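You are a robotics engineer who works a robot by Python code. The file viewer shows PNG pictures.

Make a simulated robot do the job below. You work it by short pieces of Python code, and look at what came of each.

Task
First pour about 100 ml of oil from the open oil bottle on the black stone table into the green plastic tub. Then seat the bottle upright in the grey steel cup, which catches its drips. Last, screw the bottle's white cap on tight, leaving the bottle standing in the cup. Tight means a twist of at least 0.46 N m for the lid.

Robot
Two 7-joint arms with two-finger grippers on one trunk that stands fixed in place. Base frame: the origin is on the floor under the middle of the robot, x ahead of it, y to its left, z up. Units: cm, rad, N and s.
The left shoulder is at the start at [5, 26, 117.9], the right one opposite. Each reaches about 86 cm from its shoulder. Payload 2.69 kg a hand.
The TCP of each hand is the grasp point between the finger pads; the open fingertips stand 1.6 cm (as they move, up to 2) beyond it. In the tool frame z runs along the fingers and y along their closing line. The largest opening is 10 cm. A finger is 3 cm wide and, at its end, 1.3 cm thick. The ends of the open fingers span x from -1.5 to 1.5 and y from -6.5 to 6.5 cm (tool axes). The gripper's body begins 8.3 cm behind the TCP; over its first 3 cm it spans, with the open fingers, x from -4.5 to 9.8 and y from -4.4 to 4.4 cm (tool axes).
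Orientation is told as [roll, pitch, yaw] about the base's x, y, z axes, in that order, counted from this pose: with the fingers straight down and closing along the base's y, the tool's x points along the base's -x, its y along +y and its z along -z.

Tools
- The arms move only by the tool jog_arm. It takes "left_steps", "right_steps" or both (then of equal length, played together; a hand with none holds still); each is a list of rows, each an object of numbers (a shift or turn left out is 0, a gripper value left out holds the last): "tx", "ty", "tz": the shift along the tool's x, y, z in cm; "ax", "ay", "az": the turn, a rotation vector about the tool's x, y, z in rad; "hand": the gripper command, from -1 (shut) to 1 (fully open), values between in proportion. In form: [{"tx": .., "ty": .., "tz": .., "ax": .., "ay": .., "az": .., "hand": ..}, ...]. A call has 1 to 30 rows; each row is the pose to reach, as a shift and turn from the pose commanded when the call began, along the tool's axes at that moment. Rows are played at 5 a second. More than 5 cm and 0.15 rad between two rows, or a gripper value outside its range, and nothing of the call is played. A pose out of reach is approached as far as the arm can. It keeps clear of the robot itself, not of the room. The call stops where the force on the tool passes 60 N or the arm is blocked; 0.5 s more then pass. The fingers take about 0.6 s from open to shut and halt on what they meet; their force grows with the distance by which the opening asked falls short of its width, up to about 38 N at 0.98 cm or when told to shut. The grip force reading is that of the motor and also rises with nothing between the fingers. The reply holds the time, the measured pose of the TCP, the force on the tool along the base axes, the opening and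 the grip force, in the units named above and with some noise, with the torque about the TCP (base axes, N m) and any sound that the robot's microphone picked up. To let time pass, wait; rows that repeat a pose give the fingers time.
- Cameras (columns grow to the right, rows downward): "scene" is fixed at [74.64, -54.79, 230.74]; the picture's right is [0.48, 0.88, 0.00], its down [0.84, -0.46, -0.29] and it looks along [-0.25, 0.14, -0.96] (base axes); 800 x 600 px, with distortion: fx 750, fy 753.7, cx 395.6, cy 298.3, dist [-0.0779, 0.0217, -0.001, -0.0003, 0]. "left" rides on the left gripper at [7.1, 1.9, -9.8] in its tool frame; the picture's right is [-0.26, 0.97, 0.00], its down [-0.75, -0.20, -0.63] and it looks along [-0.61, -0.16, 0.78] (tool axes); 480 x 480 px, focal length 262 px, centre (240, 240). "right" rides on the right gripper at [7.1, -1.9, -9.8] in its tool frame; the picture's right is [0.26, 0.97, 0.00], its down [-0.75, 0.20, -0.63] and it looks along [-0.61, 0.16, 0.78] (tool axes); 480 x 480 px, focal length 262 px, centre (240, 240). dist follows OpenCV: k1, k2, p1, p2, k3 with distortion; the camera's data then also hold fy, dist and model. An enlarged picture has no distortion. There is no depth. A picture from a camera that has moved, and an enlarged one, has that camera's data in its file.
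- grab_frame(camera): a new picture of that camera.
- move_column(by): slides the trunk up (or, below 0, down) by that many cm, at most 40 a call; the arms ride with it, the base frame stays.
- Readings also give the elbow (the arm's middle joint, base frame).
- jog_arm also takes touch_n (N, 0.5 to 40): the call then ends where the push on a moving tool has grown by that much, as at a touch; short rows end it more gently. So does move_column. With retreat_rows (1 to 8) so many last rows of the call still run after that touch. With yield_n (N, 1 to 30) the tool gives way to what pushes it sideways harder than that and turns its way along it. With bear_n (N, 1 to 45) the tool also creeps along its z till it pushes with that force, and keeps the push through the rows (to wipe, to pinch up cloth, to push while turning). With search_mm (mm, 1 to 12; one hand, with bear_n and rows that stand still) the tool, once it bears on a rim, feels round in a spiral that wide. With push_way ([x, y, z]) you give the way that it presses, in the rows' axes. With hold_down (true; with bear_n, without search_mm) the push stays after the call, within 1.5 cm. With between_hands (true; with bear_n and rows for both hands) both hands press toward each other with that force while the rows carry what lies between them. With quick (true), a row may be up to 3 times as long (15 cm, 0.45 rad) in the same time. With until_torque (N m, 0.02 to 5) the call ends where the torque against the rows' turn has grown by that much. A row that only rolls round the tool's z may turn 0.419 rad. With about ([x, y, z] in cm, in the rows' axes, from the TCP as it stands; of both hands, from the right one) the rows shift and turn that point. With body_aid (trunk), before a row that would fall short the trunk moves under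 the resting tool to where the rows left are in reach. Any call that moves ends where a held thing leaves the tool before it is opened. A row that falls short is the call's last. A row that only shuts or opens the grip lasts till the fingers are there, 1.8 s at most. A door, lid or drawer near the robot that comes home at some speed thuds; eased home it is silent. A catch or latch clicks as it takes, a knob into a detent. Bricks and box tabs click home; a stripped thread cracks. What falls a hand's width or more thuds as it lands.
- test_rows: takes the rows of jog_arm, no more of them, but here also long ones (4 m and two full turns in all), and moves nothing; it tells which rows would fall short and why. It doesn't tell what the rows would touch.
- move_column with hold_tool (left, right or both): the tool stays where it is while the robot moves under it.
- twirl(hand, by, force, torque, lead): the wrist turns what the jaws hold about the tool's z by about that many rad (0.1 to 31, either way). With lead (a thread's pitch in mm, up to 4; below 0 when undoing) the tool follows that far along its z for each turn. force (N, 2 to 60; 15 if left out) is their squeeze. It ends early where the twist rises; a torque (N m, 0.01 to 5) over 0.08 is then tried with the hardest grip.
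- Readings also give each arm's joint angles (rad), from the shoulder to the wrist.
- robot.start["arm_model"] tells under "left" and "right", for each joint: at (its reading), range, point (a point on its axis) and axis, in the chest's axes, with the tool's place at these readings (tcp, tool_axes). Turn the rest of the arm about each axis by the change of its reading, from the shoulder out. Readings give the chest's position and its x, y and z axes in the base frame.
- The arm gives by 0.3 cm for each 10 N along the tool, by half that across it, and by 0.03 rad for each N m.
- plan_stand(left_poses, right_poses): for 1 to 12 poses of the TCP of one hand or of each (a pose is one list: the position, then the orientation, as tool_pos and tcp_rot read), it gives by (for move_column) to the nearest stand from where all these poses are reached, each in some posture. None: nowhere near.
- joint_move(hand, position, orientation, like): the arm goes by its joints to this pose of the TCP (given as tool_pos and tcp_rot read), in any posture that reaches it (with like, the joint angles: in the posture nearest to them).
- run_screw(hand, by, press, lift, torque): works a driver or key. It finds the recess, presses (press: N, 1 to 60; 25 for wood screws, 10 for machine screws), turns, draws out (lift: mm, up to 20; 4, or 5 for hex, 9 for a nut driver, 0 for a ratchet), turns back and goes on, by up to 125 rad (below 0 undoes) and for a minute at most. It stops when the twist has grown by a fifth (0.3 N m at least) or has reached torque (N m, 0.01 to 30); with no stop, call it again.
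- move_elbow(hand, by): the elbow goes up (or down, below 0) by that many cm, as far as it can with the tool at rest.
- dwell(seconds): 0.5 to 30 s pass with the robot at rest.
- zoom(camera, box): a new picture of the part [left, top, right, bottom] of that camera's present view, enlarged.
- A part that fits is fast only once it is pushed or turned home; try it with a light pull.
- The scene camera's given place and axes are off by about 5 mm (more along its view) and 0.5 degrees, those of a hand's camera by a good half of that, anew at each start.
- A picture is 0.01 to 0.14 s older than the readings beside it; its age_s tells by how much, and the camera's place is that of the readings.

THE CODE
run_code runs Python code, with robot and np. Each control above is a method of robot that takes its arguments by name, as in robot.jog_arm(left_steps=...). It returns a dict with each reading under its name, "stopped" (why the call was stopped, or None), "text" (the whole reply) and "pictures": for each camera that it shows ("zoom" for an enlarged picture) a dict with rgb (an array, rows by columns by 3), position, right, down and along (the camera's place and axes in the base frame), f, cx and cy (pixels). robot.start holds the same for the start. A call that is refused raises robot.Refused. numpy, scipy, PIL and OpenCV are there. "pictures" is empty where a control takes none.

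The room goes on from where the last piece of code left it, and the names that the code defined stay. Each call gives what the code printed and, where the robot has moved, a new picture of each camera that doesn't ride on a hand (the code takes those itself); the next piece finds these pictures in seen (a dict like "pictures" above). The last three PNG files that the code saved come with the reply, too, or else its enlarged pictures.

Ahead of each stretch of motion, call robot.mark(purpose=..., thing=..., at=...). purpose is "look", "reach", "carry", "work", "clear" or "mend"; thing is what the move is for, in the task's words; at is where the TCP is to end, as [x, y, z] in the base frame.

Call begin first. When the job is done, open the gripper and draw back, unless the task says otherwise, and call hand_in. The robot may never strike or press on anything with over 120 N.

Request:
begin()

```text
The code runs in /workdir/runs/start0.
clock: 0.0
left_tool_pos: [37.61, -1.75, 133.09]
left_tcp_rot: [0.001, 0.001, 0.002]
left_ft_force: [0.2, -0.8, -0.7]
left_torque: [0.01, -0.01, 0.01]
left_gripper_width: 9.99
left_grasp_force: 0.0
left_joint angles: [2.262, 0.059, -1.354, 1.211, -0.958, 1.995, -1.775]
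left_elbow: [30.35, 25.9, 139.1]
right_tool_pos: [30.34, -32.74, 131.83]
right_tcp_rot: [-0.001, 0.001, 0.001]
right_ft_force: [0.1, -0.3, -0.8]
right_torque: [0.01, 0.0, 0.03]
right_gripper_width: 9.96
right_grasp_force: 0.1
right_joint angles: [0.031, 2.295, 0.668, 1.813, -0.642, 1.892, -2.487]
right_elbow: [5.78, -49.88, 140.81]
trunk travel left (down, up): [-23.7, 8.6]
chest position: [-0.02, 0.04, 117.89]
chest axes: [[1.0, 0.0002, 0.0], [-0.0002, 1.0, 0.0], [0.0, 0.0, 1.0]]
at 0 s; pictures: scene
```

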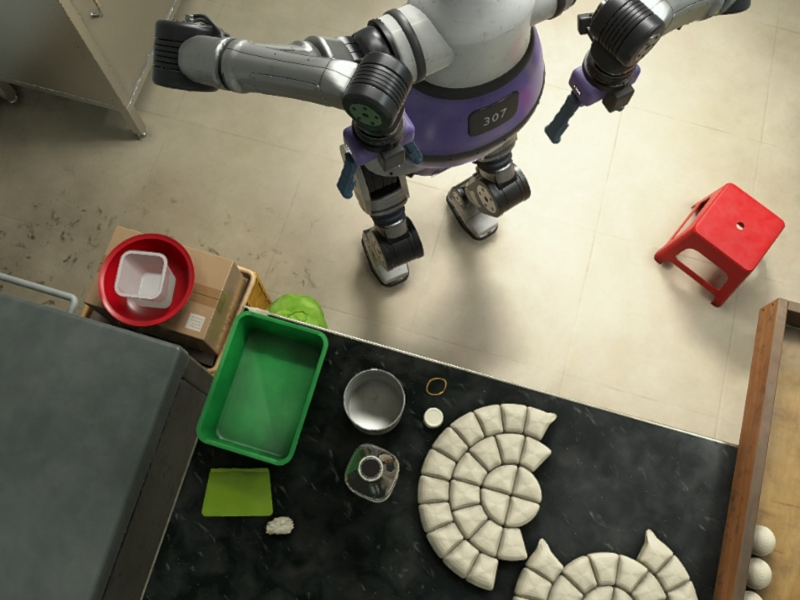

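```python
import json
from PIL import Image
s=robot.start
print(s.keys())
print(json.dumps({k:v for k,v in s.items() if k not in('pictures','text')},default=str,indent=0)[:6000])
print({k:(v if k!='rgb' else v.shape) for k,v in s['pictures']['scene'].items()})
z=robot.zoom(camera='scene',box=[320,350,480,520])
print(z.keys(), {k:(v if k!='rgb' else v.shape) for k,v in z['pictures']['zoom'].items()})
Image.fromarray(z['pictures']['zoom']['rgb']).save('z1.png')
L=robot.grab_frame(camera='left');R=robot.grab_frame(camera='right')
Image.fromarray(L['pictures']['left']['rgb']).save('l.png')
Image.fromarray(R['pictures']['right']['rgb']).save('r.png')
print({k:(v if k!='rgb' else v.shape) for k,v in L['pictures']['left'].items()})
print({k:(v if k!='rgb' else v.shape) for k,v in R['pictures']['right'].items()})
```

```text
dict_keys(['stopped', 'text', 'clock', 'left_tool_pos', 'left_tcp_rot', 'left_ft_force', 'left_torque', 'left_gripper_width', 'left_grasp_force', 'left_joint angles', 'left_elbow', 'right_tool_pos', 'right_tcp_rot', 'right_ft_force', 'right_torque', 'right_gripper_width', 'right_grasp_force', 'right_joint angles', 'right_elbow', 'trunk travel left (down, up)', 'chest position', 'chest axes', 'pictures', 'arm_model'])
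{
"stopped": null,
"clock": 0.0,
"left_tool_pos": [
37.61,
-1.75,
133.09
],
"left_tcp_rot": [
0.001,
0.001,
0.002
],
"left_ft_force": [
0.2,
-0.8,
-0.7
],
"left_torque": [
0.01,
-0.01,
0.01
],
"left_gripper_width": 9.99,
"left_grasp_force": 0.0,
"left_joint angles": [
2.262,
0.059,
-1.354,
1.211,
-0.958,
1.995,
-1.775
],
"left_elbow": [
30.35,
25.9,
139.1
],
"right_tool_pos": [
30.34,
-32.74,
131.83
],
"right_tcp_rot": [
-0.001,
0.001,
0.001
],
"right_ft_force": [
0.1,
-0.3,
-0.8
],
"right_torque": [
0.01,
0.0,
0.03
],
"right_gripper_width": 9.96,
"right_grasp_force": 0.1,
"right_joint angles": [
0.031,
2.295,
0.668,
1.813,
-0.642,
1.892,
-2.487
],
"right_elbow": [
5.78,
-49.88,
140.81
],
"trunk travel left (down, up)": [
-23.7,
8.6
],
"chest position": [
-0.02,
0.04,
117.89
],
"chest axes": [
[
1.0,
0.0002,
0.0
],
[
-0.0002,
1.0,
0.0
],
[
0.0,
0.0,
1.0
]
],
"arm_model": {
"left": {
"at": [
2.2616,
0.05882,
-1.3549,
1.21056,
-0.95749,
1.99578,
-1.77413
],
"range": [
[
-1.15192,
2.96706
],
[
-0.40143,
2.56563
],
[
-2.56563,
2.56563
],
[
0.03491,
2.51327
],
[
-2.86234,
2.86234
],
[
-2.00713,
2.00713
],
[
-3.00197,
3.00197
]
],
"point": [
[
5.0,
19.14,
0.0
],
[
5.0,
26.0,
0.0
],
[
12.62,
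26.58,
6.3
],
[
30.21,
25.99,
21.39
],
[
33.6,
17.66,
26.67
],
[
37.63,
-1.75,
35.66
],
[
37.63,
-1.75,
30.16
]
],
"axis": [
[
0.0,
-1.0,
0.0
],
[
-0.6372,
0.0,
0.7707
],
[
-0.7694,
-0.0588,
-0.6361
],
[
0.6321,
-0.2139,
-0.7448
],
[
-0.1849,
0.8918,
-0.413
],
[
0.9792,
0.203,
0.0
],
[
-0.0001,
0.0008,
1.0
]
],
"slides": [
false,
false,
false,
false,
false,
false,
false
],
"tcp": [
37.63,
-1.77,
15.16
],
"tool_axes": [
[
-1.0,
-0.001,
-0.0001
],
[
-0.001,
1.0,
-0.0008
],
[
0.0001,
-0.0008,
-1.0
]
]
},
"right": {
"at": [
0.03176,
2.29511,
0.66811,
1.81305,
-0.64193,
1.89176,
-2.4864
],
"range": [
[
-1.15192,
2.96706
],
[
-0.40143,
2.56563
],
[
-2.56563,
2.56563
],
[
0.03491,
2.51327
],
[
-2.86234,
2.86234
],
[
-2.00713,
2.00713
],
[
-3.00197,
3.00197
]
],
"point": [
[
5.0,
-19.14,
0.0
],
[
5.0,
-26.0,
0.0
],
[
4.79,
-33.41,
6.56
],
[
5.85,
-49.89,
22.83
],
[
13.88,
-45.23,
27.58
],
[
30.25,
-32.65,
34.45
],
[
30.25,
-32.65,
28.95
]
],
"axis": [
[
0.0,
-1.0,
0.0
],
[
-0.9995,
0.0,
-0.0317
],
[
-0.021,
-0.749,
0.6623
],
[
-0.6379,
0.5201,
0.568
],
[
0.7524,
0.5782,
0.3156
],
[
-0.6093,
0.793,
-0.0001
],
[
0.0002,
-0.0001,
-1.0
]
],
"slides": [
false,
false,
false,
false,
false,
false,
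false
],
"tcp": [
30.26,
-32.65,
13.95
],
"tool_axes": [
[
-1.0,
0.0001,
-0.0002
],
[
0.0001,
1.0,
-0.0001
],
[
0.0002,
-0.0001,
-1.0
]
]
}
}
}
{'position': array([ 74.64, -54.79, 230.74]), 'right': array([0.4769, 0.8789, 0.    ]), 'down': array([ 0.8422, -0.457 , -0.286 ]), 'along': array([-0.2514,  0.1364, -0.9582]), 'f': 750.0, 'cx': 395.6, 'cy': 298.3, 'fy': 753.7, 'dist': array([-0.0779,  0.0217, -0.001 , -0.0003,  0.    ]), 'model': 'radial', 'age_s': 0.036, 'rgb': (600, 800, 3)}
dict_keys(['stopped', 'text', '3.52 times; it has an f, cx and cy of its own', 'pictures']) {'position': array([ 74.64, -54.79, 230.74]), 'right': array([0.4769, 0.8789, 0.    ]), 'down': array([ 0.8422, -0.457 , -0.286 ]), 'along': array([-0.2514,  0.1364, -0.9582]), 'f': 2636.6, 'cx': 384.2, 'cy': -181.0, 'age_s': 0.036, 'rgb': (602, 800, 3)}
{'position': array([3.0510e+01, 7.0000e-02, 1.4299e+02]), 'right': array([ 0.255 ,  0.967 , -0.0024]), 'down': array([ 0.7514, -0.1966,  0.6299]), 'along': array([ 0.6085, -0.1623, -0.7767]), 'f': 261.6, 'cx': 240.0, 'cy': 240.0, 'age_s': 0.052, 'rgb': (480, 480, 3)}
{'position': array([ 23.26, -34.67, 141.51]), 'right': array([-2.581e-01,  9.661e-01, -2.000e-04]), 'down': array([0.7509, 0.2007, 0.6291]), 'along': array([ 0.6078,  0.1622, -0.7773]), 'f': 261.6, 'cx': 240.0, 'cy': 240.0, 'age_s': 0.042, 'rgb': (480, 480, 3)}
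at 0 s; pictures: z1.png, l.png, r.png
```

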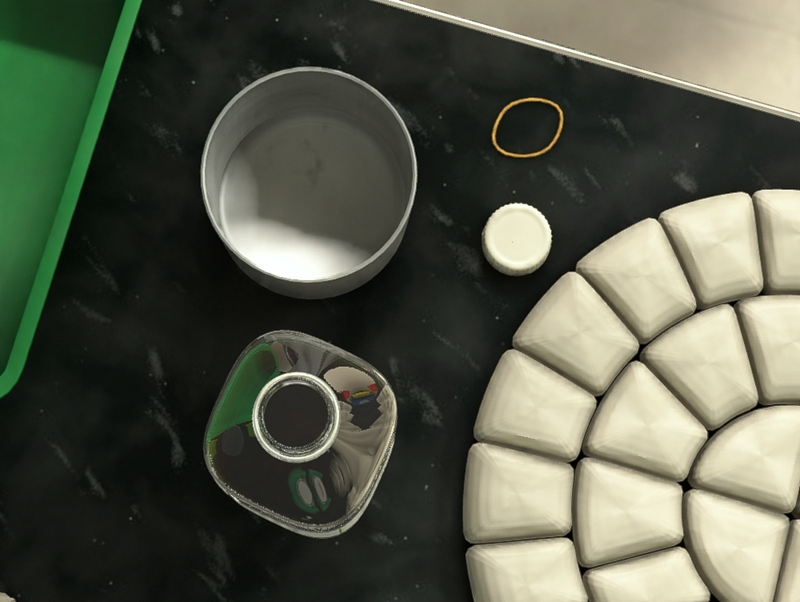

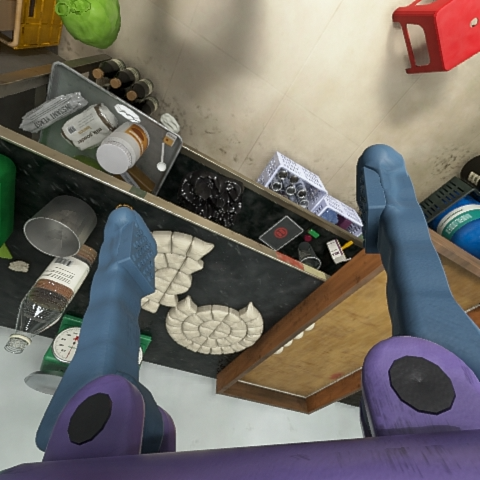

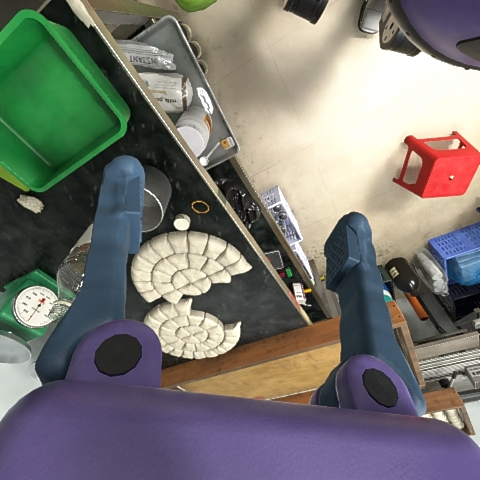

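```python
import cv2
def cam(p): return {k:v for k,v in p.items()}
def zoom(c,box,name=None):
    z=robot.zoom(camera=c,box=box)['pictures']['zoom']
    if name: Image.fromarray(z['rgb']).save(name)
    return z
def ray(c,u,v):
    if 'dist' in c and c.get('dist') is not None:
        K=np.array([[c['f'],0,c['cx']],[0,c.get('fy',c['f']),c['cy']],[0,0,1.]])
        x,y=cv2.undistortPoints(np.array([[[u,v]]],float),K,np.array(c['dist'],float))[0,0]
    else:
        x=(u-c['cx'])/c['f'];y=(v-c['cy'])/c.get('fy',c['f'])
    d=x*np.array(c['right'])+y*np.array(c['down'])+np.array(c['along'])
    return np.array(c['position'],float),d/np.linalg.norm(d)
def proj(c,P):
    P=np.array(P,float)-c['position']
    x=P@c['right'];y=P@c['down'];z=P@c['along']
    x=x/z;y=y/z
    if 'dist' in c and c.get('dist') is not None:
        k1,k2,p1,p2,k3=c['dist'];r2=x*x+y*y;k=1+k1*r2+k2*r2**2+k3*r2**3
        x,y=x*k+2*p1*x*y+p2*(r2+2*x*x),y*k+p1*(r2+2*y*y)+2*p2*x*y
    return np.stack([x*c['f']+c['cx'],y*c.get('fy',c['f'])+c['cy']],-1)
def onz(c,u,v,z):
    o,d=ray(c,u,v);return o+d*(z-o[2])/d[2]
def tri(*obs):
    A=np.zeros((3,3));b=np.zeros(3);rs=[]
    for c,u,v in obs:
        o,d=ray(c,u,v);M=np.eye(3)-np.outer(d,d);A+=M;b+=M@o;rs.append((o,M))
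    P=np.linalg.solve(A,b)
    return P,[round(float(np.linalg.norm(M@(P-o))),2) for o,M in rs]
S0=s['pictures']['scene'];Z1=z['pictures']['zoom'];L0=L['pictures']['left'];R0=R['pictures']['right']
ZL=zoom('left',[0,185,170,365],'zl.png')
ZR=zoom('right',[30,150,230,350],'zr.png')
ZR2=zoom('right',[0,0,200,200],'zr2.png')
for q in (ZL,ZR,ZR2): print({k:(v if k!='rgb' else v.shape) for k,v in q.items()})
```

```text
{'position': array([3.0510e+01, 7.0000e-02, 1.4299e+02]), 'right': array([ 0.255 ,  0.967 , -0.0024]), 'down': array([ 0.7514, -0.1966,  0.6299]), 'along': array([ 0.6085, -0.1623, -0.7767]), 'f': 697.7, 'cx': 640.0, 'cy': 146.7, 'age_s': 0.052, 'rgb': (480, 480, 3)}
{'position': array([ 23.26, -34.67, 141.51]), 'right': array([-2.581e-01,  9.661e-01, -2.000e-04]), 'down': array([0.7509, 0.2007, 0.6291]), 'along': array([ 0.6078,  0.1622, -0.7773]), 'f': 627.9, 'cx': 504.0, 'cy': 216.0, 'age_s': 0.042, 'rgb': (480, 480, 3)}
{'position': array([ 23.26, -34.67, 141.51]), 'right': array([-2.581e-01,  9.661e-01, -2.000e-04]), 'down': array([0.7509, 0.2007, 0.6291]), 'along': array([ 0.6078,  0.1622, -0.7773]), 'f': 627.9, 'cx': 576.0, 'cy': 576.0, 'age_s': 0.042, 'rgb': (480, 480, 3)}
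at 0 s; pictures: zl.png, zr.png, zr2.png
```

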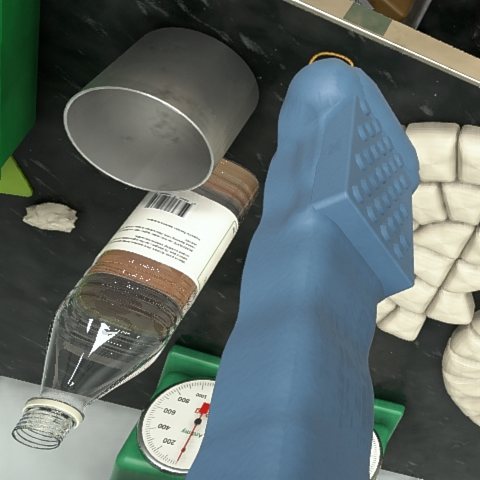

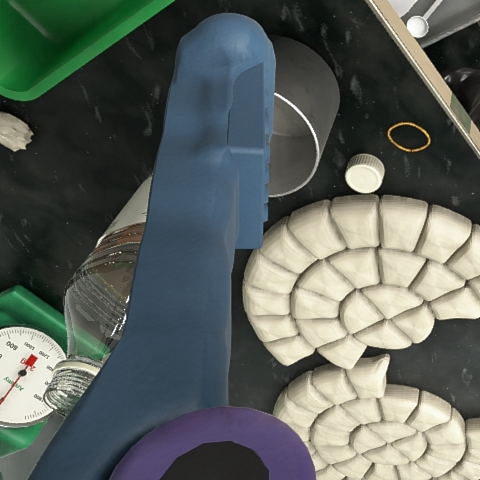

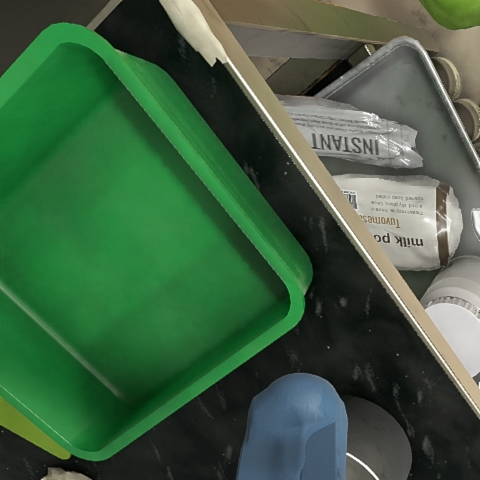

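```python
print('band',tri((Z1,528,127),(ZR,409,137)))
print('cap',tri((Z1,516,236),(ZR,362,178)))
print('mouth',tri((Z1,296,416),(ZL,38,434)))
print('cuprim',tri((Z1,309,176),(ZL,140,139)))
print('dough', tri((S0,280,525),(ZL,50,216),(R0,31,203)))
ZL2=zoom('left',[0,280,80,360],'zl.png')
ZL3=zoom('left',[20,225,100,305],'zl3.png')
Z2=zoom('scene',[170,290,410,490],'z2.png')
```

```text
band (array([ 56.6380097 , -35.68532377,  89.57922947]), [0.47, 0.47])
cap (array([ 61.58966848, -39.32216737,  91.0051487 ]), [0.43, 0.43])
mouth (array([ 65.99472612, -54.47405871, 116.86604896]), [0.14, 0.14])
cuprim (array([ 54.43097397, -48.33738955,  98.50073611]), [0.21, 0.21])
dough (array([ 65.1773651 , -73.19733319,  90.30760737]), [0.3, 0.48, 0.68])
at 0 s; pictures: zl.png, zl3.png, z2.png
```

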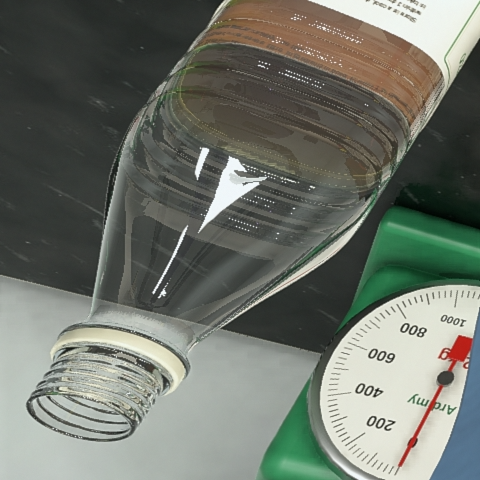

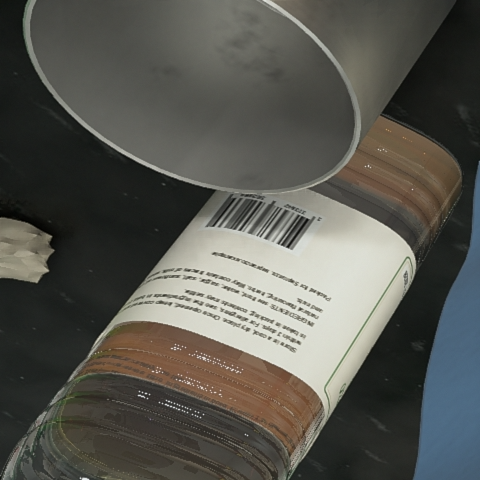

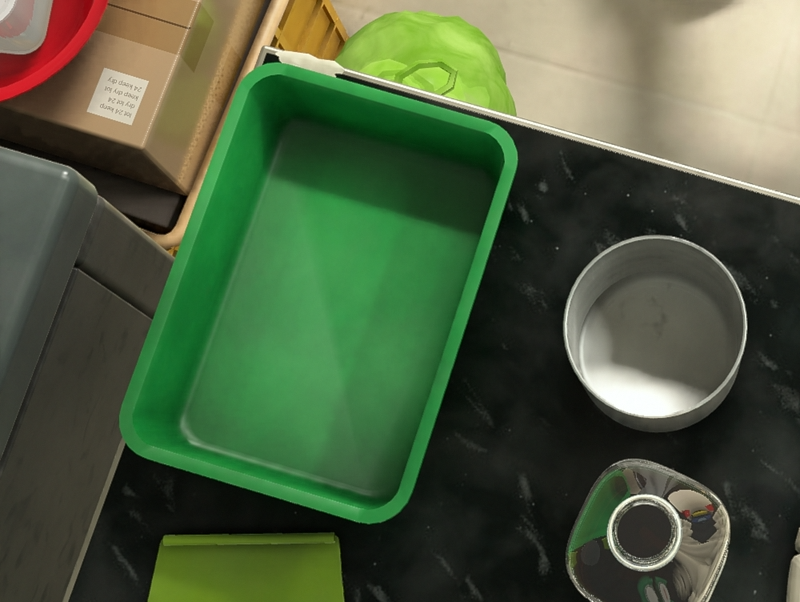

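```python
ZB=zoom('scene',[305,425,438,525],'zb.png')
ZC=zoom('scene',[325,355,458,455],'zc.png')
ZL4=zoom('left',[15,188,100,273],'zl4.png')
print('tub far-left rim corner',tri((Z2,395,515),(ZR2,95,462)))
print('tub near-left rim corner',tri((Z2,512,135),(ZR2,304,308)))
print('tub near-right rim corner',tri((Z2,258,66),(ZR2,62,23)))
print('tub floor far-left',tri((Z2,375,497),(ZR2,125,400)))
print('mouth',tri((Z1,296,416),(ZL2,81,414)))
```

```text
tub far-left rim corner (array([ 57.02387275, -66.3500959 ,  96.23029411]), [0.52, 0.52])
tub near-left rim corner (array([ 40.00041596, -49.79248735,  96.93405105]), [0.61, 0.61])
tub near-right rim corner (array([ 28.38559918, -62.01041431,  96.67408093]), [0.27, 0.27])
tub floor far-left (array([ 54.68803092, -67.38333202,  89.52990836]), [0.73, 0.73])
mouth (array([ 66.01530297, -54.4734347 , 117.11149766]), [0.13, 0.13])
at 0 s; pictures: zb.png, zc.png, zl4.png
```

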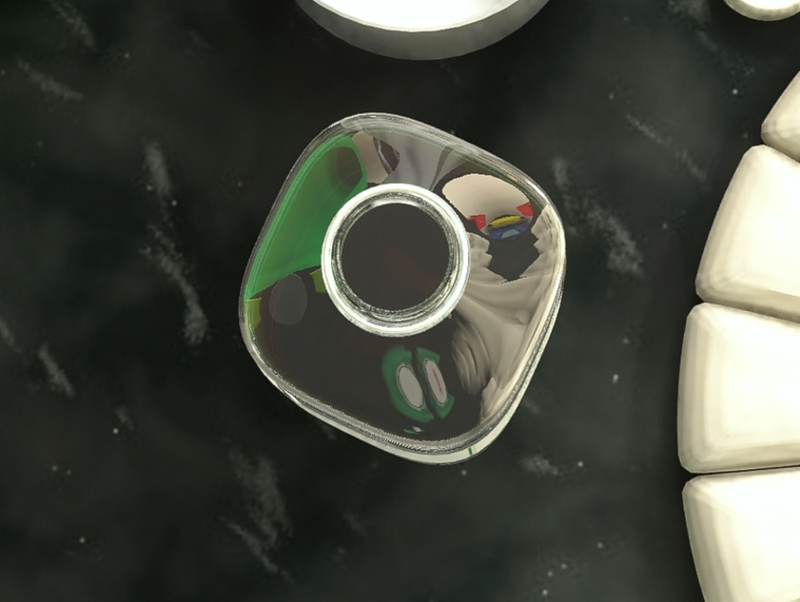

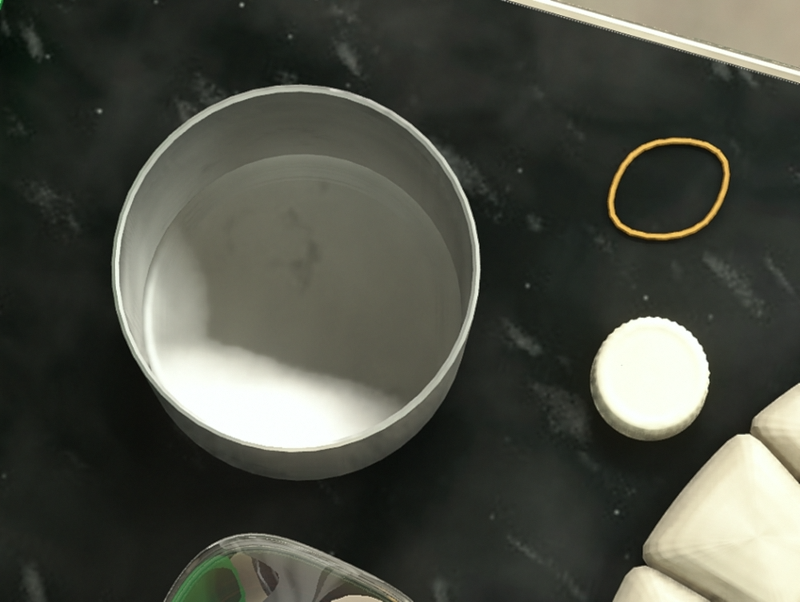

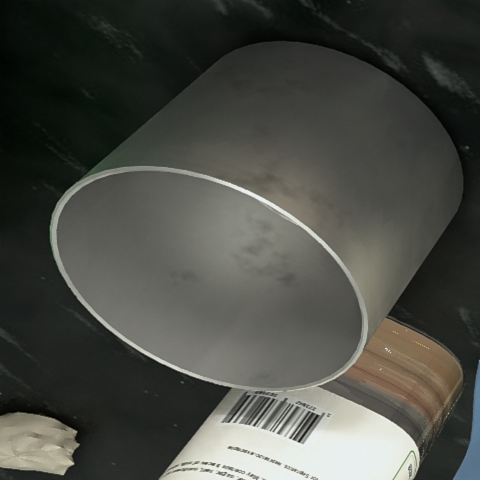

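```python
from scipy.optimize import least_squares
from scipy.spatial.transform import Rotation as Rot
def fitcirc(c,pts,z):
    P=np.array([onz(c,u,v,z)[:2] for u,v in pts])
    r=least_squares(lambda p:np.hypot(*(P-p[:2]).T)-p[2],[*P.mean(0),3])
    return r.x.round(2),np.abs(r.fun).max().round(2)
print('cup outer scene',fitcirc(ZC,[(296,85),(112,266),(481,268),(296,451),(167,138),(426,138)],98.5))
print('cup outer left',fitcirc(ZL4,[(50,232),(135,165),(260,197),(369,320),(275,391),(130,343)],98.5))
print('cup base left',fitcirc(ZL4,[(245,46),(285,41),(350,55),(410,90),(450,135),(464,185)],89.5))
print('cup base scene',fitcirc(ZC,[(305,480),(200,443),(400,449),(450,388),(165,403)],89.5))
print('cup floor scene',fitcirc(ZC,[(303,154),(143,315),(463,315),(190,200),(417,200)],89.8))
print('cap',fitcirc(ZC,[(650,317),(590,375),(710,375),(608,334),(692,334)],91))
print('ring',fitcirc(ZB,[(395,184),(320,258),(471,258),(395,334)],115))
out=[(365,113),(400,116),(455,137),(510,164),(545,190),(562,222),(566,255),(559,300),(540,355),(515,405),(485,440),(440,454),(395,448),(340,427),(285,397),(253,365),(240,325),(243,280),(262,225),(290,170),(325,128)]
P=np.array([onz(ZB,u,v,107)[:2] for u,v in out])
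def se(p):
    c,s_=np.cos(p[2]),np.sin(p[2]);d=P-p[:2]
    a=d@[c,s_];b=d@[-s_,c]
    return ((abs(a/p[3])**p[5]+abs(b/p[4])**p[5])**(1/p[5])-1)*p[3]
r=least_squares(se,[66,-54.5,np.radians(-53),4,4,4]);print(r.x.round(3),np.degrees(r.x[2]),abs(r.fun).max())
for nm,uv in dict(a=(258,66),b=(512,135),c=(395,515),d=(125,440)).items(): print(nm,onz(Z2,*uv,96.7).round(1))
for uv in [(235,100),(122,410),(290,65),(490,118),(517,170),(415,490),(360,522),(145,457)]: print(uv,onz(Z2,*uv,96.7).round(1))
print('table edge',onz(S0,330,331,89.5),onz(S0,738,445,89.5),onz(S0,140,600,89.5),onz(S0,245,305,89.5))
```

```text
cup outer scene (array([ 54.48, -48.17,   5.43]), np.float64(0.03))
cup outer left (array([ 54.61, -48.68,   5.58]), np.float64(0.06))
cup base left (array([ 54.42, -48.3 ,   5.35]), np.float64(0.02))
cup base scene (array([ 54.63, -48.24,   5.11]), np.float64(0.02))
cup floor scene (array([ 54.53, -48.23,   5.03]), np.float64(0.02))
cap (array([ 61.62, -39.77,   1.86]), np.float64(0.01))
ring (array([ 65.99, -54.39,   1.89]), np.float64(0.03))
[ 66.048 -54.475  -0.895   4.125   4.125   3.039] -51.30113517087609 0.06564629855859574
a [ 28.2 -62.2  96.7]
b [ 39.6 -50.3  96.7]
c [ 56.8 -66.7  96.7]
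d [ 45.3 -78.9  96.7]
(235, 100) [ 29.5 -64.4  96.7]
(122, 410) [ 43.6 -78.3  96.7]
(290, 65) [ 29.1 -60.4  96.7]
(490, 118) [ 38.  -51.   96.7]
(517, 170) [ 41.7 -51.   96.7]
(415, 490) [ 56.1 -65.1  96.7]
(360, 522) [ 56.2 -68.7  96.7]
(145, 457) [ 46.7 -78.2  96.7]
table edge [ 37.30550479 -49.02451591  89.5       ] [93.83963961  8.48960068 89.5       ] [  65.08886622 -101.63303651   89.5       ] [ 24.67146985 -61.36152254  89.5       ]
at 0 s; pictures: none, as the robot has not moved
```

```python
def mosaic(camname,box,step,size):
    out=[]
    for v in range(box[1],box[3],step[1]):
        for u in range(box[0],box[2],step[0]):
            W,H=(800,600) if camname=='scene' else (480,480)
            uu=min(u,W-size[0]);vv=min(v,H-size[1])
            out.append(zoom(camname,[uu,vv,uu+size[0],vv+size[1]]))
    return out
def ortho(cams,x0,x1,y0,y1,z,res=0.08):
    xs=np.arange(x0,x1,res);ys=np.arange(y0,y1,res)
    Y,X=np.meshgrid(ys,xs);P=np.stack([X,Y,np.full_like(X,z)],-1)
    img=np.zeros(X.shape+(3,),np.uint8)
    for c in cams:
        uv=(proj(c,P)-0.5).astype(np.float32);h,w=c['rgb'].shape[:2]
        m=(uv[...,0]>=1)&(uv[...,0]<w-2)&(uv[...,1]>=1)&(uv[...,1]<h-2)
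        t=cv2.remap(c['rgb'],uv[...,0],uv[...,1],cv2.INTER_LINEAR);img[m]=t[m]
    return img
MS=mosaic('scene',[130,290,760,600],(190,140),(200,150))
ML=mosaic('left',[0,130,330,400],(110,110),(120,120))
MR=mosaic('right',[0,0,330,400],(110,110),(120,120))
ext=(25,105,-90,5)
OS=ortho(MS,*ext,89.5);OL=ortho(ML,*ext,89.5);OR=ortho(MR,*ext,89.5)
g=lambda a:(255*(a/255.)**0.55).astype(np.uint8)
for n,a in (('os',OS),('ol',OL),('or',OR)): Image.fromarray(g(a)).save(n+'.png')
print(OS.shape)
```

```text
(1000, 1188, 3)
at 0 s; pictures: os.png, ol.png, or.png
```

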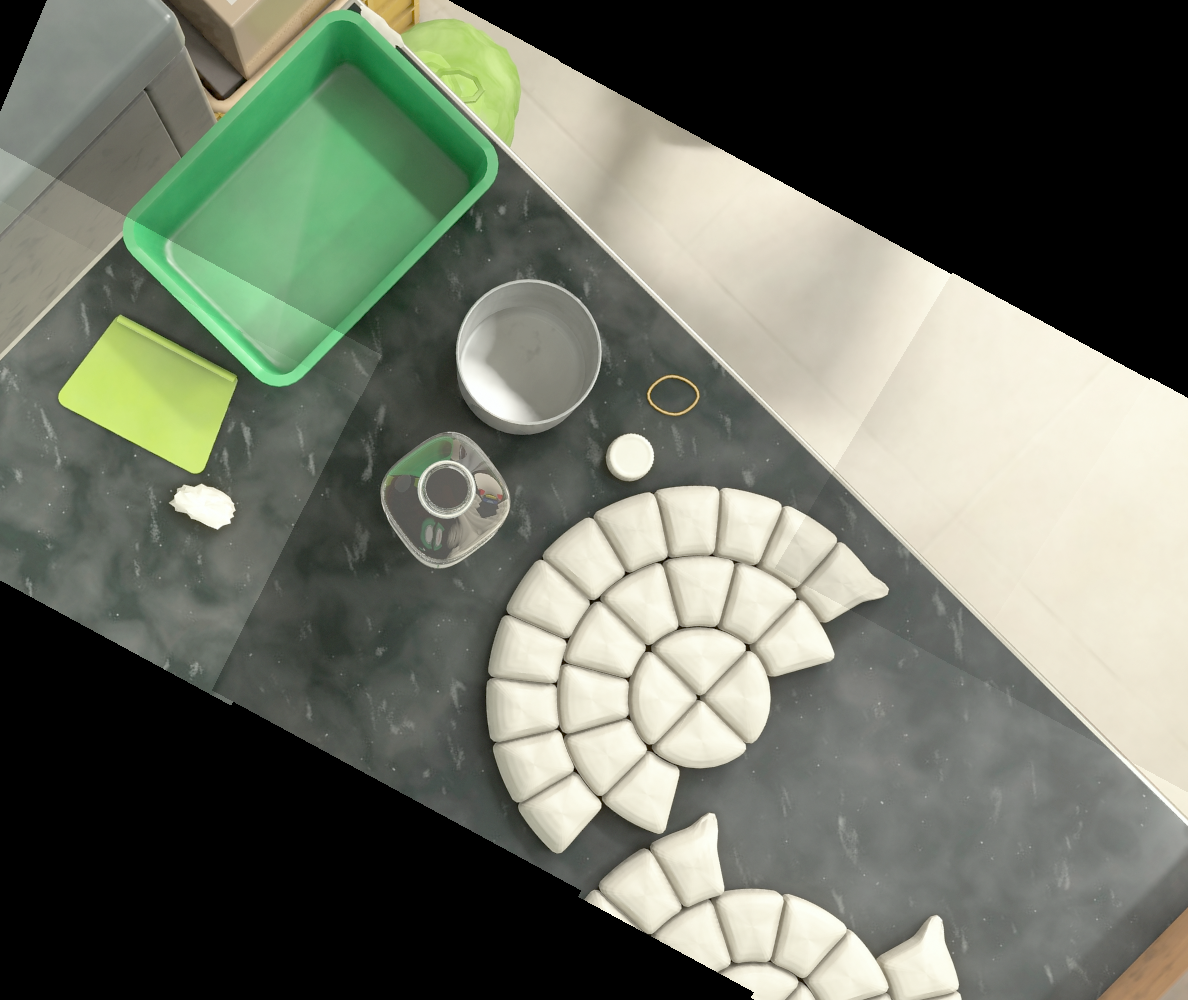

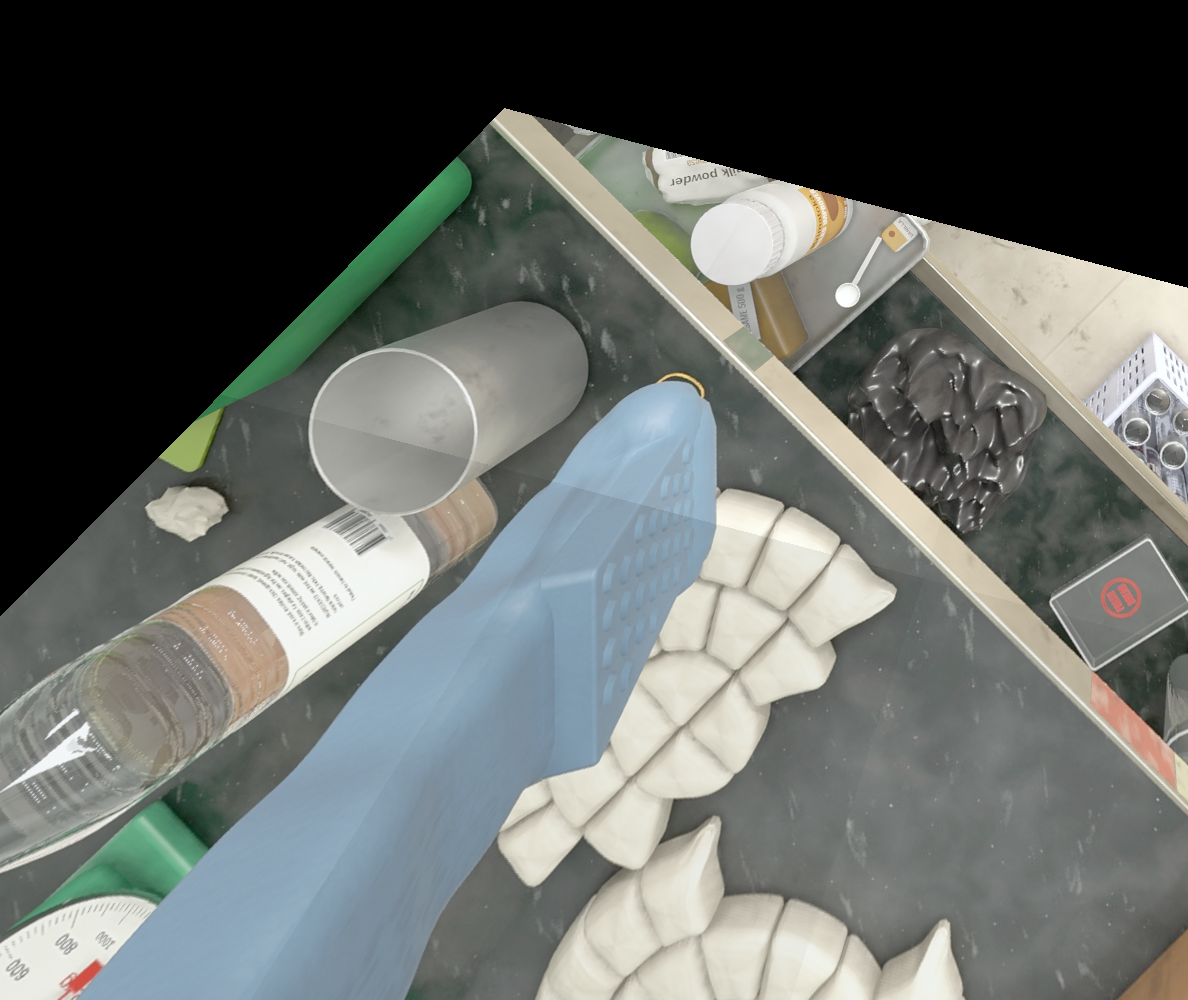

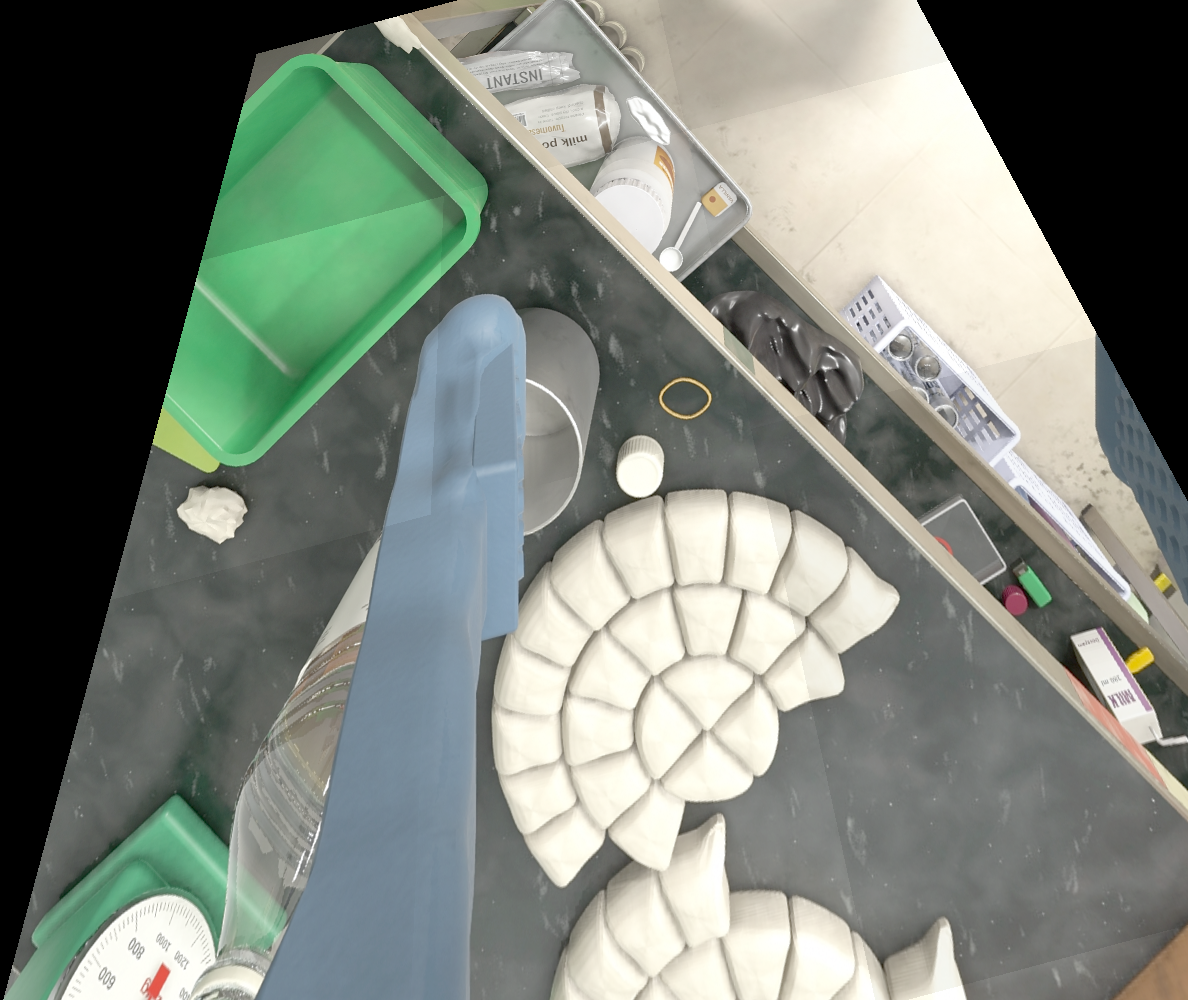

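```python
def hp(a):
    G=cv2.cvtColor(g(a),cv2.COLOR_RGB2GRAY).astype(np.float32)
    return cv2.GaussianBlur(G,(0,0),1.0)-cv2.GaussianBlur(G,(0,0),6)
def tmask(a):
    b=g(a).astype(int);m=(b.max(-1)<175)&(b.max(-1)-b.min(-1)<22)&(b.max(-1)>15)
    m=cv2.morphologyEx(m.astype(np.uint8),cv2.MORPH_CLOSE,np.ones((5,5),np.uint8))
    return cv2.erode(m,np.ones((13,13),np.uint8))
def match(A,B,ext,z,res=0.08,h=22,sr=24,step=24,thr=0.72):
    a,b=hp(A),hp(B);ma,mb=tmask(A),tmask(B);out=[]
    for i in range(h+sr,A.shape[0]-h-sr,step):
        for j in range(h+sr,A.shape[1]-h-sr,step):
            if not ma[i-h:i+h,j-h:j+h].all() or not mb[i,j]: continue
            t=a[i-h:i+h,j-h:j+h]
            r=cv2.matchTemplate(b[i-h-sr:i+h+sr,j-h-sr:j+h+sr],t,cv2.TM_CCOEFF_NORMED)
            k,l=np.unravel_index(r.argmax(),r.shape)
            if r.max()<thr or min(k,l)<1 or max(k,l)>2*sr-1: continue
            if not mb[i+k-sr-h:i+k-sr+h,j+l-sr-h:j+l-sr+h].all(): continue
            dk=0.5*(r[k-1,l]-r[k+1,l])/(r[k-1,l]-2*r[k,l]+r[k+1,l]);dl=0.5*(r[k,l-1]-r[k,l+1])/(r[k,l-1]-2*r[k,l]+r[k,l+1])
            out.append(([ext[0]+i*res,ext[2]+j*res,z],[ext[0]+(i+k+dk-sr)*res,ext[2]+(j+l+dl-sr)*res,z]))
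    return np.array(out)
mSL=match(OS,OL,ext,89.5);mSR=match(OS,OR,ext,89.5)
print(len(mSL),len(mSR))
def Rc(c):
    M=np.stack([c['right'],c['down'],c['along']],1);U,_,V=np.linalg.svd(M);return U@V
def fixcam(c,e):
    R=Rc(c);R2=R@Rot.from_rotvec(e[3:]).as_matrix();d=dict(c)
    d['position']=c['position']+R@e[:3];d['right'],d['down'],d['along']=R2.T;return d
def reproj(c,e,P,z):
    R=Rc(c);d=(P-c['position'])@R;c2=fixcam(c,e);D=d@Rc(c2).T;o=c2['position']
    return (o+D*((z-o[2])/D[:,2])[:,None])[:,:2]
OBS=[('left',L0,mSL),('right',R0,mSR)]
def solve(OBS,zfix=None):
    def f(p):
        E=dict(scene=p[:6],left=p[6:12],right=p[12:18]);z=p[18];r=[]
        for k,(n,c,m) in enumerate(OBS):
            ee=p[19+6*k:25+6*k]
            r.append(((reproj(S0,E['scene'],m[:,0],z)-reproj(c,E[n]+ee,m[:,1],z))/0.04).ravel())
            r.append(ee/np.array([.04]*3+[.001]*3))
        r.append(p[:6]/np.array([.35,.35,.7,.005,.005,.005]))
        for k in(6,12): r.append(p[k:k+6]/np.array([.18,.18,.25,.003,.003,.003]))
        if zfix: r.append([(z-zfix)/0.05])
        return np.concatenate(r)
    p0=np.zeros(19+6*len(OBS));p0[18]=89.5
    r=least_squares(f,p0,loss='soft_l1',f_scale=2,x_scale='jac')
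    sd=np.sqrt(np.diag(np.linalg.inv(r.jac.T@r.jac)))
    print('z',r.x[18].round(2),'+-',sd[18].round(2),'med',np.median(abs(r.fun)).round(2));print(r.x[:18].reshape(3,6).round(4))
    return dict(scene=r.x[:6],left=r.x[6:12],right=r.x[12:18],per=r.x[19:].reshape(-1,6)),r.x[18]
E,ZT=solve(OBS)
fs=lambda c:fixcam(c,E['scene']);fl=lambda c:fixcam(c,E['left']+E['per'][0]);fr=lambda c:fixcam(c,E['right']+E['per'][1])
print('band',tri((fs(Z1),528,127),(fr(ZR),409,137)))
print('cap',tri((fs(Z1),516,236),(fr(ZR),362,178)))
print('mouth',tri((fs(Z1),296,416),(fl(ZL2),81,414)))
for zz in(98.5,99,99.5,100):
  print(zz,fitcirc(fs(ZC),[(296,85),(112,266),(481,268),(296,451),(167,138),(426,138)],zz),fitcirc(fl(ZL4),[(50,232),(135,165),(260,197),(369,320),(275,391),(130,343)],zz))
```

```text
136 136
z 105.98 +- 4.83 med 0.19
[[-6.20400e-01 -8.82880e+00  3.13491e+01  3.40000e-03  7.20000e-03
   5.00000e-04]
 [-9.34000e+00  3.18000e-02  1.21890e+00 -5.40000e-03  1.40000e-03
   2.00000e-04]
 [ 1.43250e+00  7.86600e-01  1.13000e-02  7.00000e-04  1.50000e-03
  -4.60000e-03]]
band (array([ 46.63175922, -33.43542896, 106.12671674]), [0.01, 0.01])
cap (array([ 50.03115187, -35.94465515, 107.16915878]), [0.02, 0.02])
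mouth (array([ 53.10431077, -46.18198925, 124.67236216]), [0.07, 0.07])
98.5 (array([ 43.1 , -40.94,   4.31]), np.float64(0.02)) (array([ 52.89, -57.08,   5.49]), np.float64(0.05))
99 (array([ 43.17, -40.97,   4.29]), np.float64(0.02)) (array([ 52.62, -56.53,   5.43]), np.float64(0.05))
99.5 (array([ 43.25, -41.  ,   4.27]), np.float64(0.02)) (array([ 52.34, -55.98,   5.37]), np.float64(0.05))
100 (array([ 43.32, -41.03,   4.24]), np.float64(0.02)) (array([ 52.07, -55.44,   5.3 ]), np.float64(0.05))
at 0 s; pictures: none, as the robot has not moved
```

```python
def solve(OBS,zfix=None):
    def f(p,raw=False):
        E=dict(scene=p[:6],left=p[6:12],right=p[12:18]);z=p[18];r=[];rr=[]
        sc=(fixcam(S0,E['scene'])['position'][2]-z)/141.
        for k,(n,c,m) in enumerate(OBS):
            ee=p[19+6*k:25+6*k]
            d=((reproj(S0,E['scene'],m[:,0],z)-reproj(c,E[n]+ee,m[:,1],z))/sc).ravel();rr.append(d)
            d=d/0.04;r.append(np.sign(d)*np.sqrt(np.log1p(d*d)))
            r.append(ee/np.array([.06]*3+[.001]*3))
        if raw: return rr
        r.append(p[:6]/np.array([.35,.35,.7,.005,.005,.005]))
        for k in(6,12): r.append(p[k:k+6]/np.array([.18,.18,.25,.003,.003,.003]))
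        if zfix: r.append([(z-zfix)/0.05])
        return np.concatenate(r)
    p0=np.zeros(19+6*len(OBS));p0[18]=89.5
    r=least_squares(lambda p:np.concatenate([np.concatenate(f(p,True))/0.3,f(p)]),p0,x_scale='jac')
    r=least_squares(f,r.x,x_scale='jac')
    sd=np.sqrt(np.diag(np.linalg.inv(r.jac.T@r.jac)))
    print('z',r.x[18].round(2),'+-',sd[18].round(2),'med',[np.median(abs(q)).round(3) for q in f(r.x,True)]);print(r.x[:18].reshape(3,6).round(4))
    return dict(scene=r.x[:6],left=r.x[6:12],right=r.x[12:18],per=r.x[19:].reshape(-1,6)),r.x[18]
np.set_printoptions(suppress=True,linewidth=160)
E,ZT=solve(OBS)
print('band',tri((fs(Z1),528,127),(fr(ZR),409,137)))
print('cap',tri((fs(Z1),516,236),(fr(ZR),362,178)))
print('mouth',tri((fs(Z1),296,416),(fl(ZL2),81,414)))
for zz in(98.5,99,99.5,100):
  print(zz,fitcirc(fs(ZC),[(296,85),(112,266),(481,268),(296,451),(167,138),(426,138)],zz),fitcirc(fl(ZL4),[(50,232),(135,165),(260,197),(369,320),(275,391),(130,343)],zz))
```

```text
z 89.7 +- 0.31 med [np.float64(0.009), np.float64(0.008)]
[[-0.1301 -0.1591 -0.2812  0.0029  0.0072  0.002 ]
 [-0.006  -0.0829  0.7279 -0.0031  0.0019  0.0008]
 [ 0.0927  0.1226 -0.5928  0.0009  0.0006 -0.0035]]
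band (array([ 56.56550192, -35.18181349,  89.92911069]), [0.02, 0.02])
cap (array([ 61.49965552, -38.83498573,  91.44542318]), [0.04, 0.04])
mouth (array([ 65.95132649, -53.69696929, 116.93742947]), [0.09, 0.09])
98.5 (array([ 54.4 , -47.23,   5.45]), np.float64(0.02)) (array([ 54.88, -48.04,   5.5 ]), np.float64(0.06))
99 (array([ 54.47, -47.26,   5.43]), np.float64(0.02)) (array([ 54.6 , -47.49,   5.44]), np.float64(0.06))
99.5 (array([ 54.55, -47.28,   5.41]), np.float64(0.02)) (array([ 54.33, -46.95,   5.38]), np.float64(0.06))
100 (array([ 54.62, -47.31,   5.39]), np.float64(0.02)) (array([ 54.06, -46.4 ,   5.31]), np.float64(0.06))
at 0 s; pictures: none, as the robot has not moved
```

```python
P=np.array([onz(fs(ZB),u,v,107)[:2] for u,v in out])
r=least_squares(se,[66,-54.5,np.radians(-53),4,4,4]);print(r.x.round(3),np.degrees(r.x[2]),abs(r.fun).max())
BC=np.array([66.0,-53.7]);BY=r.x[2]
def ring(c,a,n,z,yaw,N=120):
    t=np.linspace(0,2*np.pi,N);rr=a/(abs(np.cos(t))**n+abs(np.sin(t))**n)**(1/n)
    return np.stack([c[0]+rr*np.cos(t+yaw),c[1]+rr*np.sin(t+yaw),np.full(N,z)],1)
# side view rectified on the vertical plane through the bottle axis
MB=[fl(q) for q in mosaic('left',[0,225,130,365],(65,65),(80,80))]
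def sideview(cams,c0,z0=84,z1=120,w=8,res=0.035):
    o=cams[0]['position'];d=np.array([*(c0-o[:2]),0]);d/=np.linalg.norm(d);e=np.array([d[1],-d[0],0])
    U,Zz=np.meshgrid(np.arange(-w,w,res),np.arange(z1,z0,-res))
    Pp=np.array([*c0,0])+U[...,None]*e+Zz[...,None]*np.array([0,0,1.])
    img=np.zeros(U.shape+(3,),np.uint8)
    for c in cams:
        uv=(proj(c,Pp)-0.5).astype(np.float32);h,ww=c['rgb'].shape[:2]
        m=(uv[...,0]>=1)&(uv[...,0]<ww-2)&(uv[...,1]>=1)&(uv[...,1]<h-2)
        t=cv2.remap(c['rgb'],uv[...,0],uv[...,1],cv2.INTER_LINEAR);img[m]=t[m]
    def topx(Q):
        D=Q-o;t=((np.array([*c0,0])-o)@d)/(D@d);W=o+D*t[:,None]
        return np.stack([((W-np.array([*c0,0]))@e+w)/res,(z1-W[:,2])/res],1)
    return img,topx
img,topx=sideview(MB,BC)
im2=g(img).copy()
for zz,a,n in[(90.5,4.12,3),(94,4.12,3),(102,4.12,3),(105,4.12,3),(107,4.12,3),(109,3.7,2.8),(111,2.8,2.5),(113,1.8,2.1),(114.8,1.9,2),(116.9,1.45,2)]:
    q=topx(ring(BC,a,n,zz,BY));cv2.polylines(im2,[np.int32(q*8)],True,(255,0,0),1,cv2.LINE_AA,3);cv2.putText(im2,str(zz),(5,int(q[:,1].mean())),0,0.5,(255,255,0),1)
Image.fromarray(np.hstack([g(img),im2])).save('b.png')
```

```text
[ 65.964 -53.656  -0.899   4.136   4.134   3.039] -51.51184100928418 0.0657231499682439
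at 0 s; pictures: b.png
```

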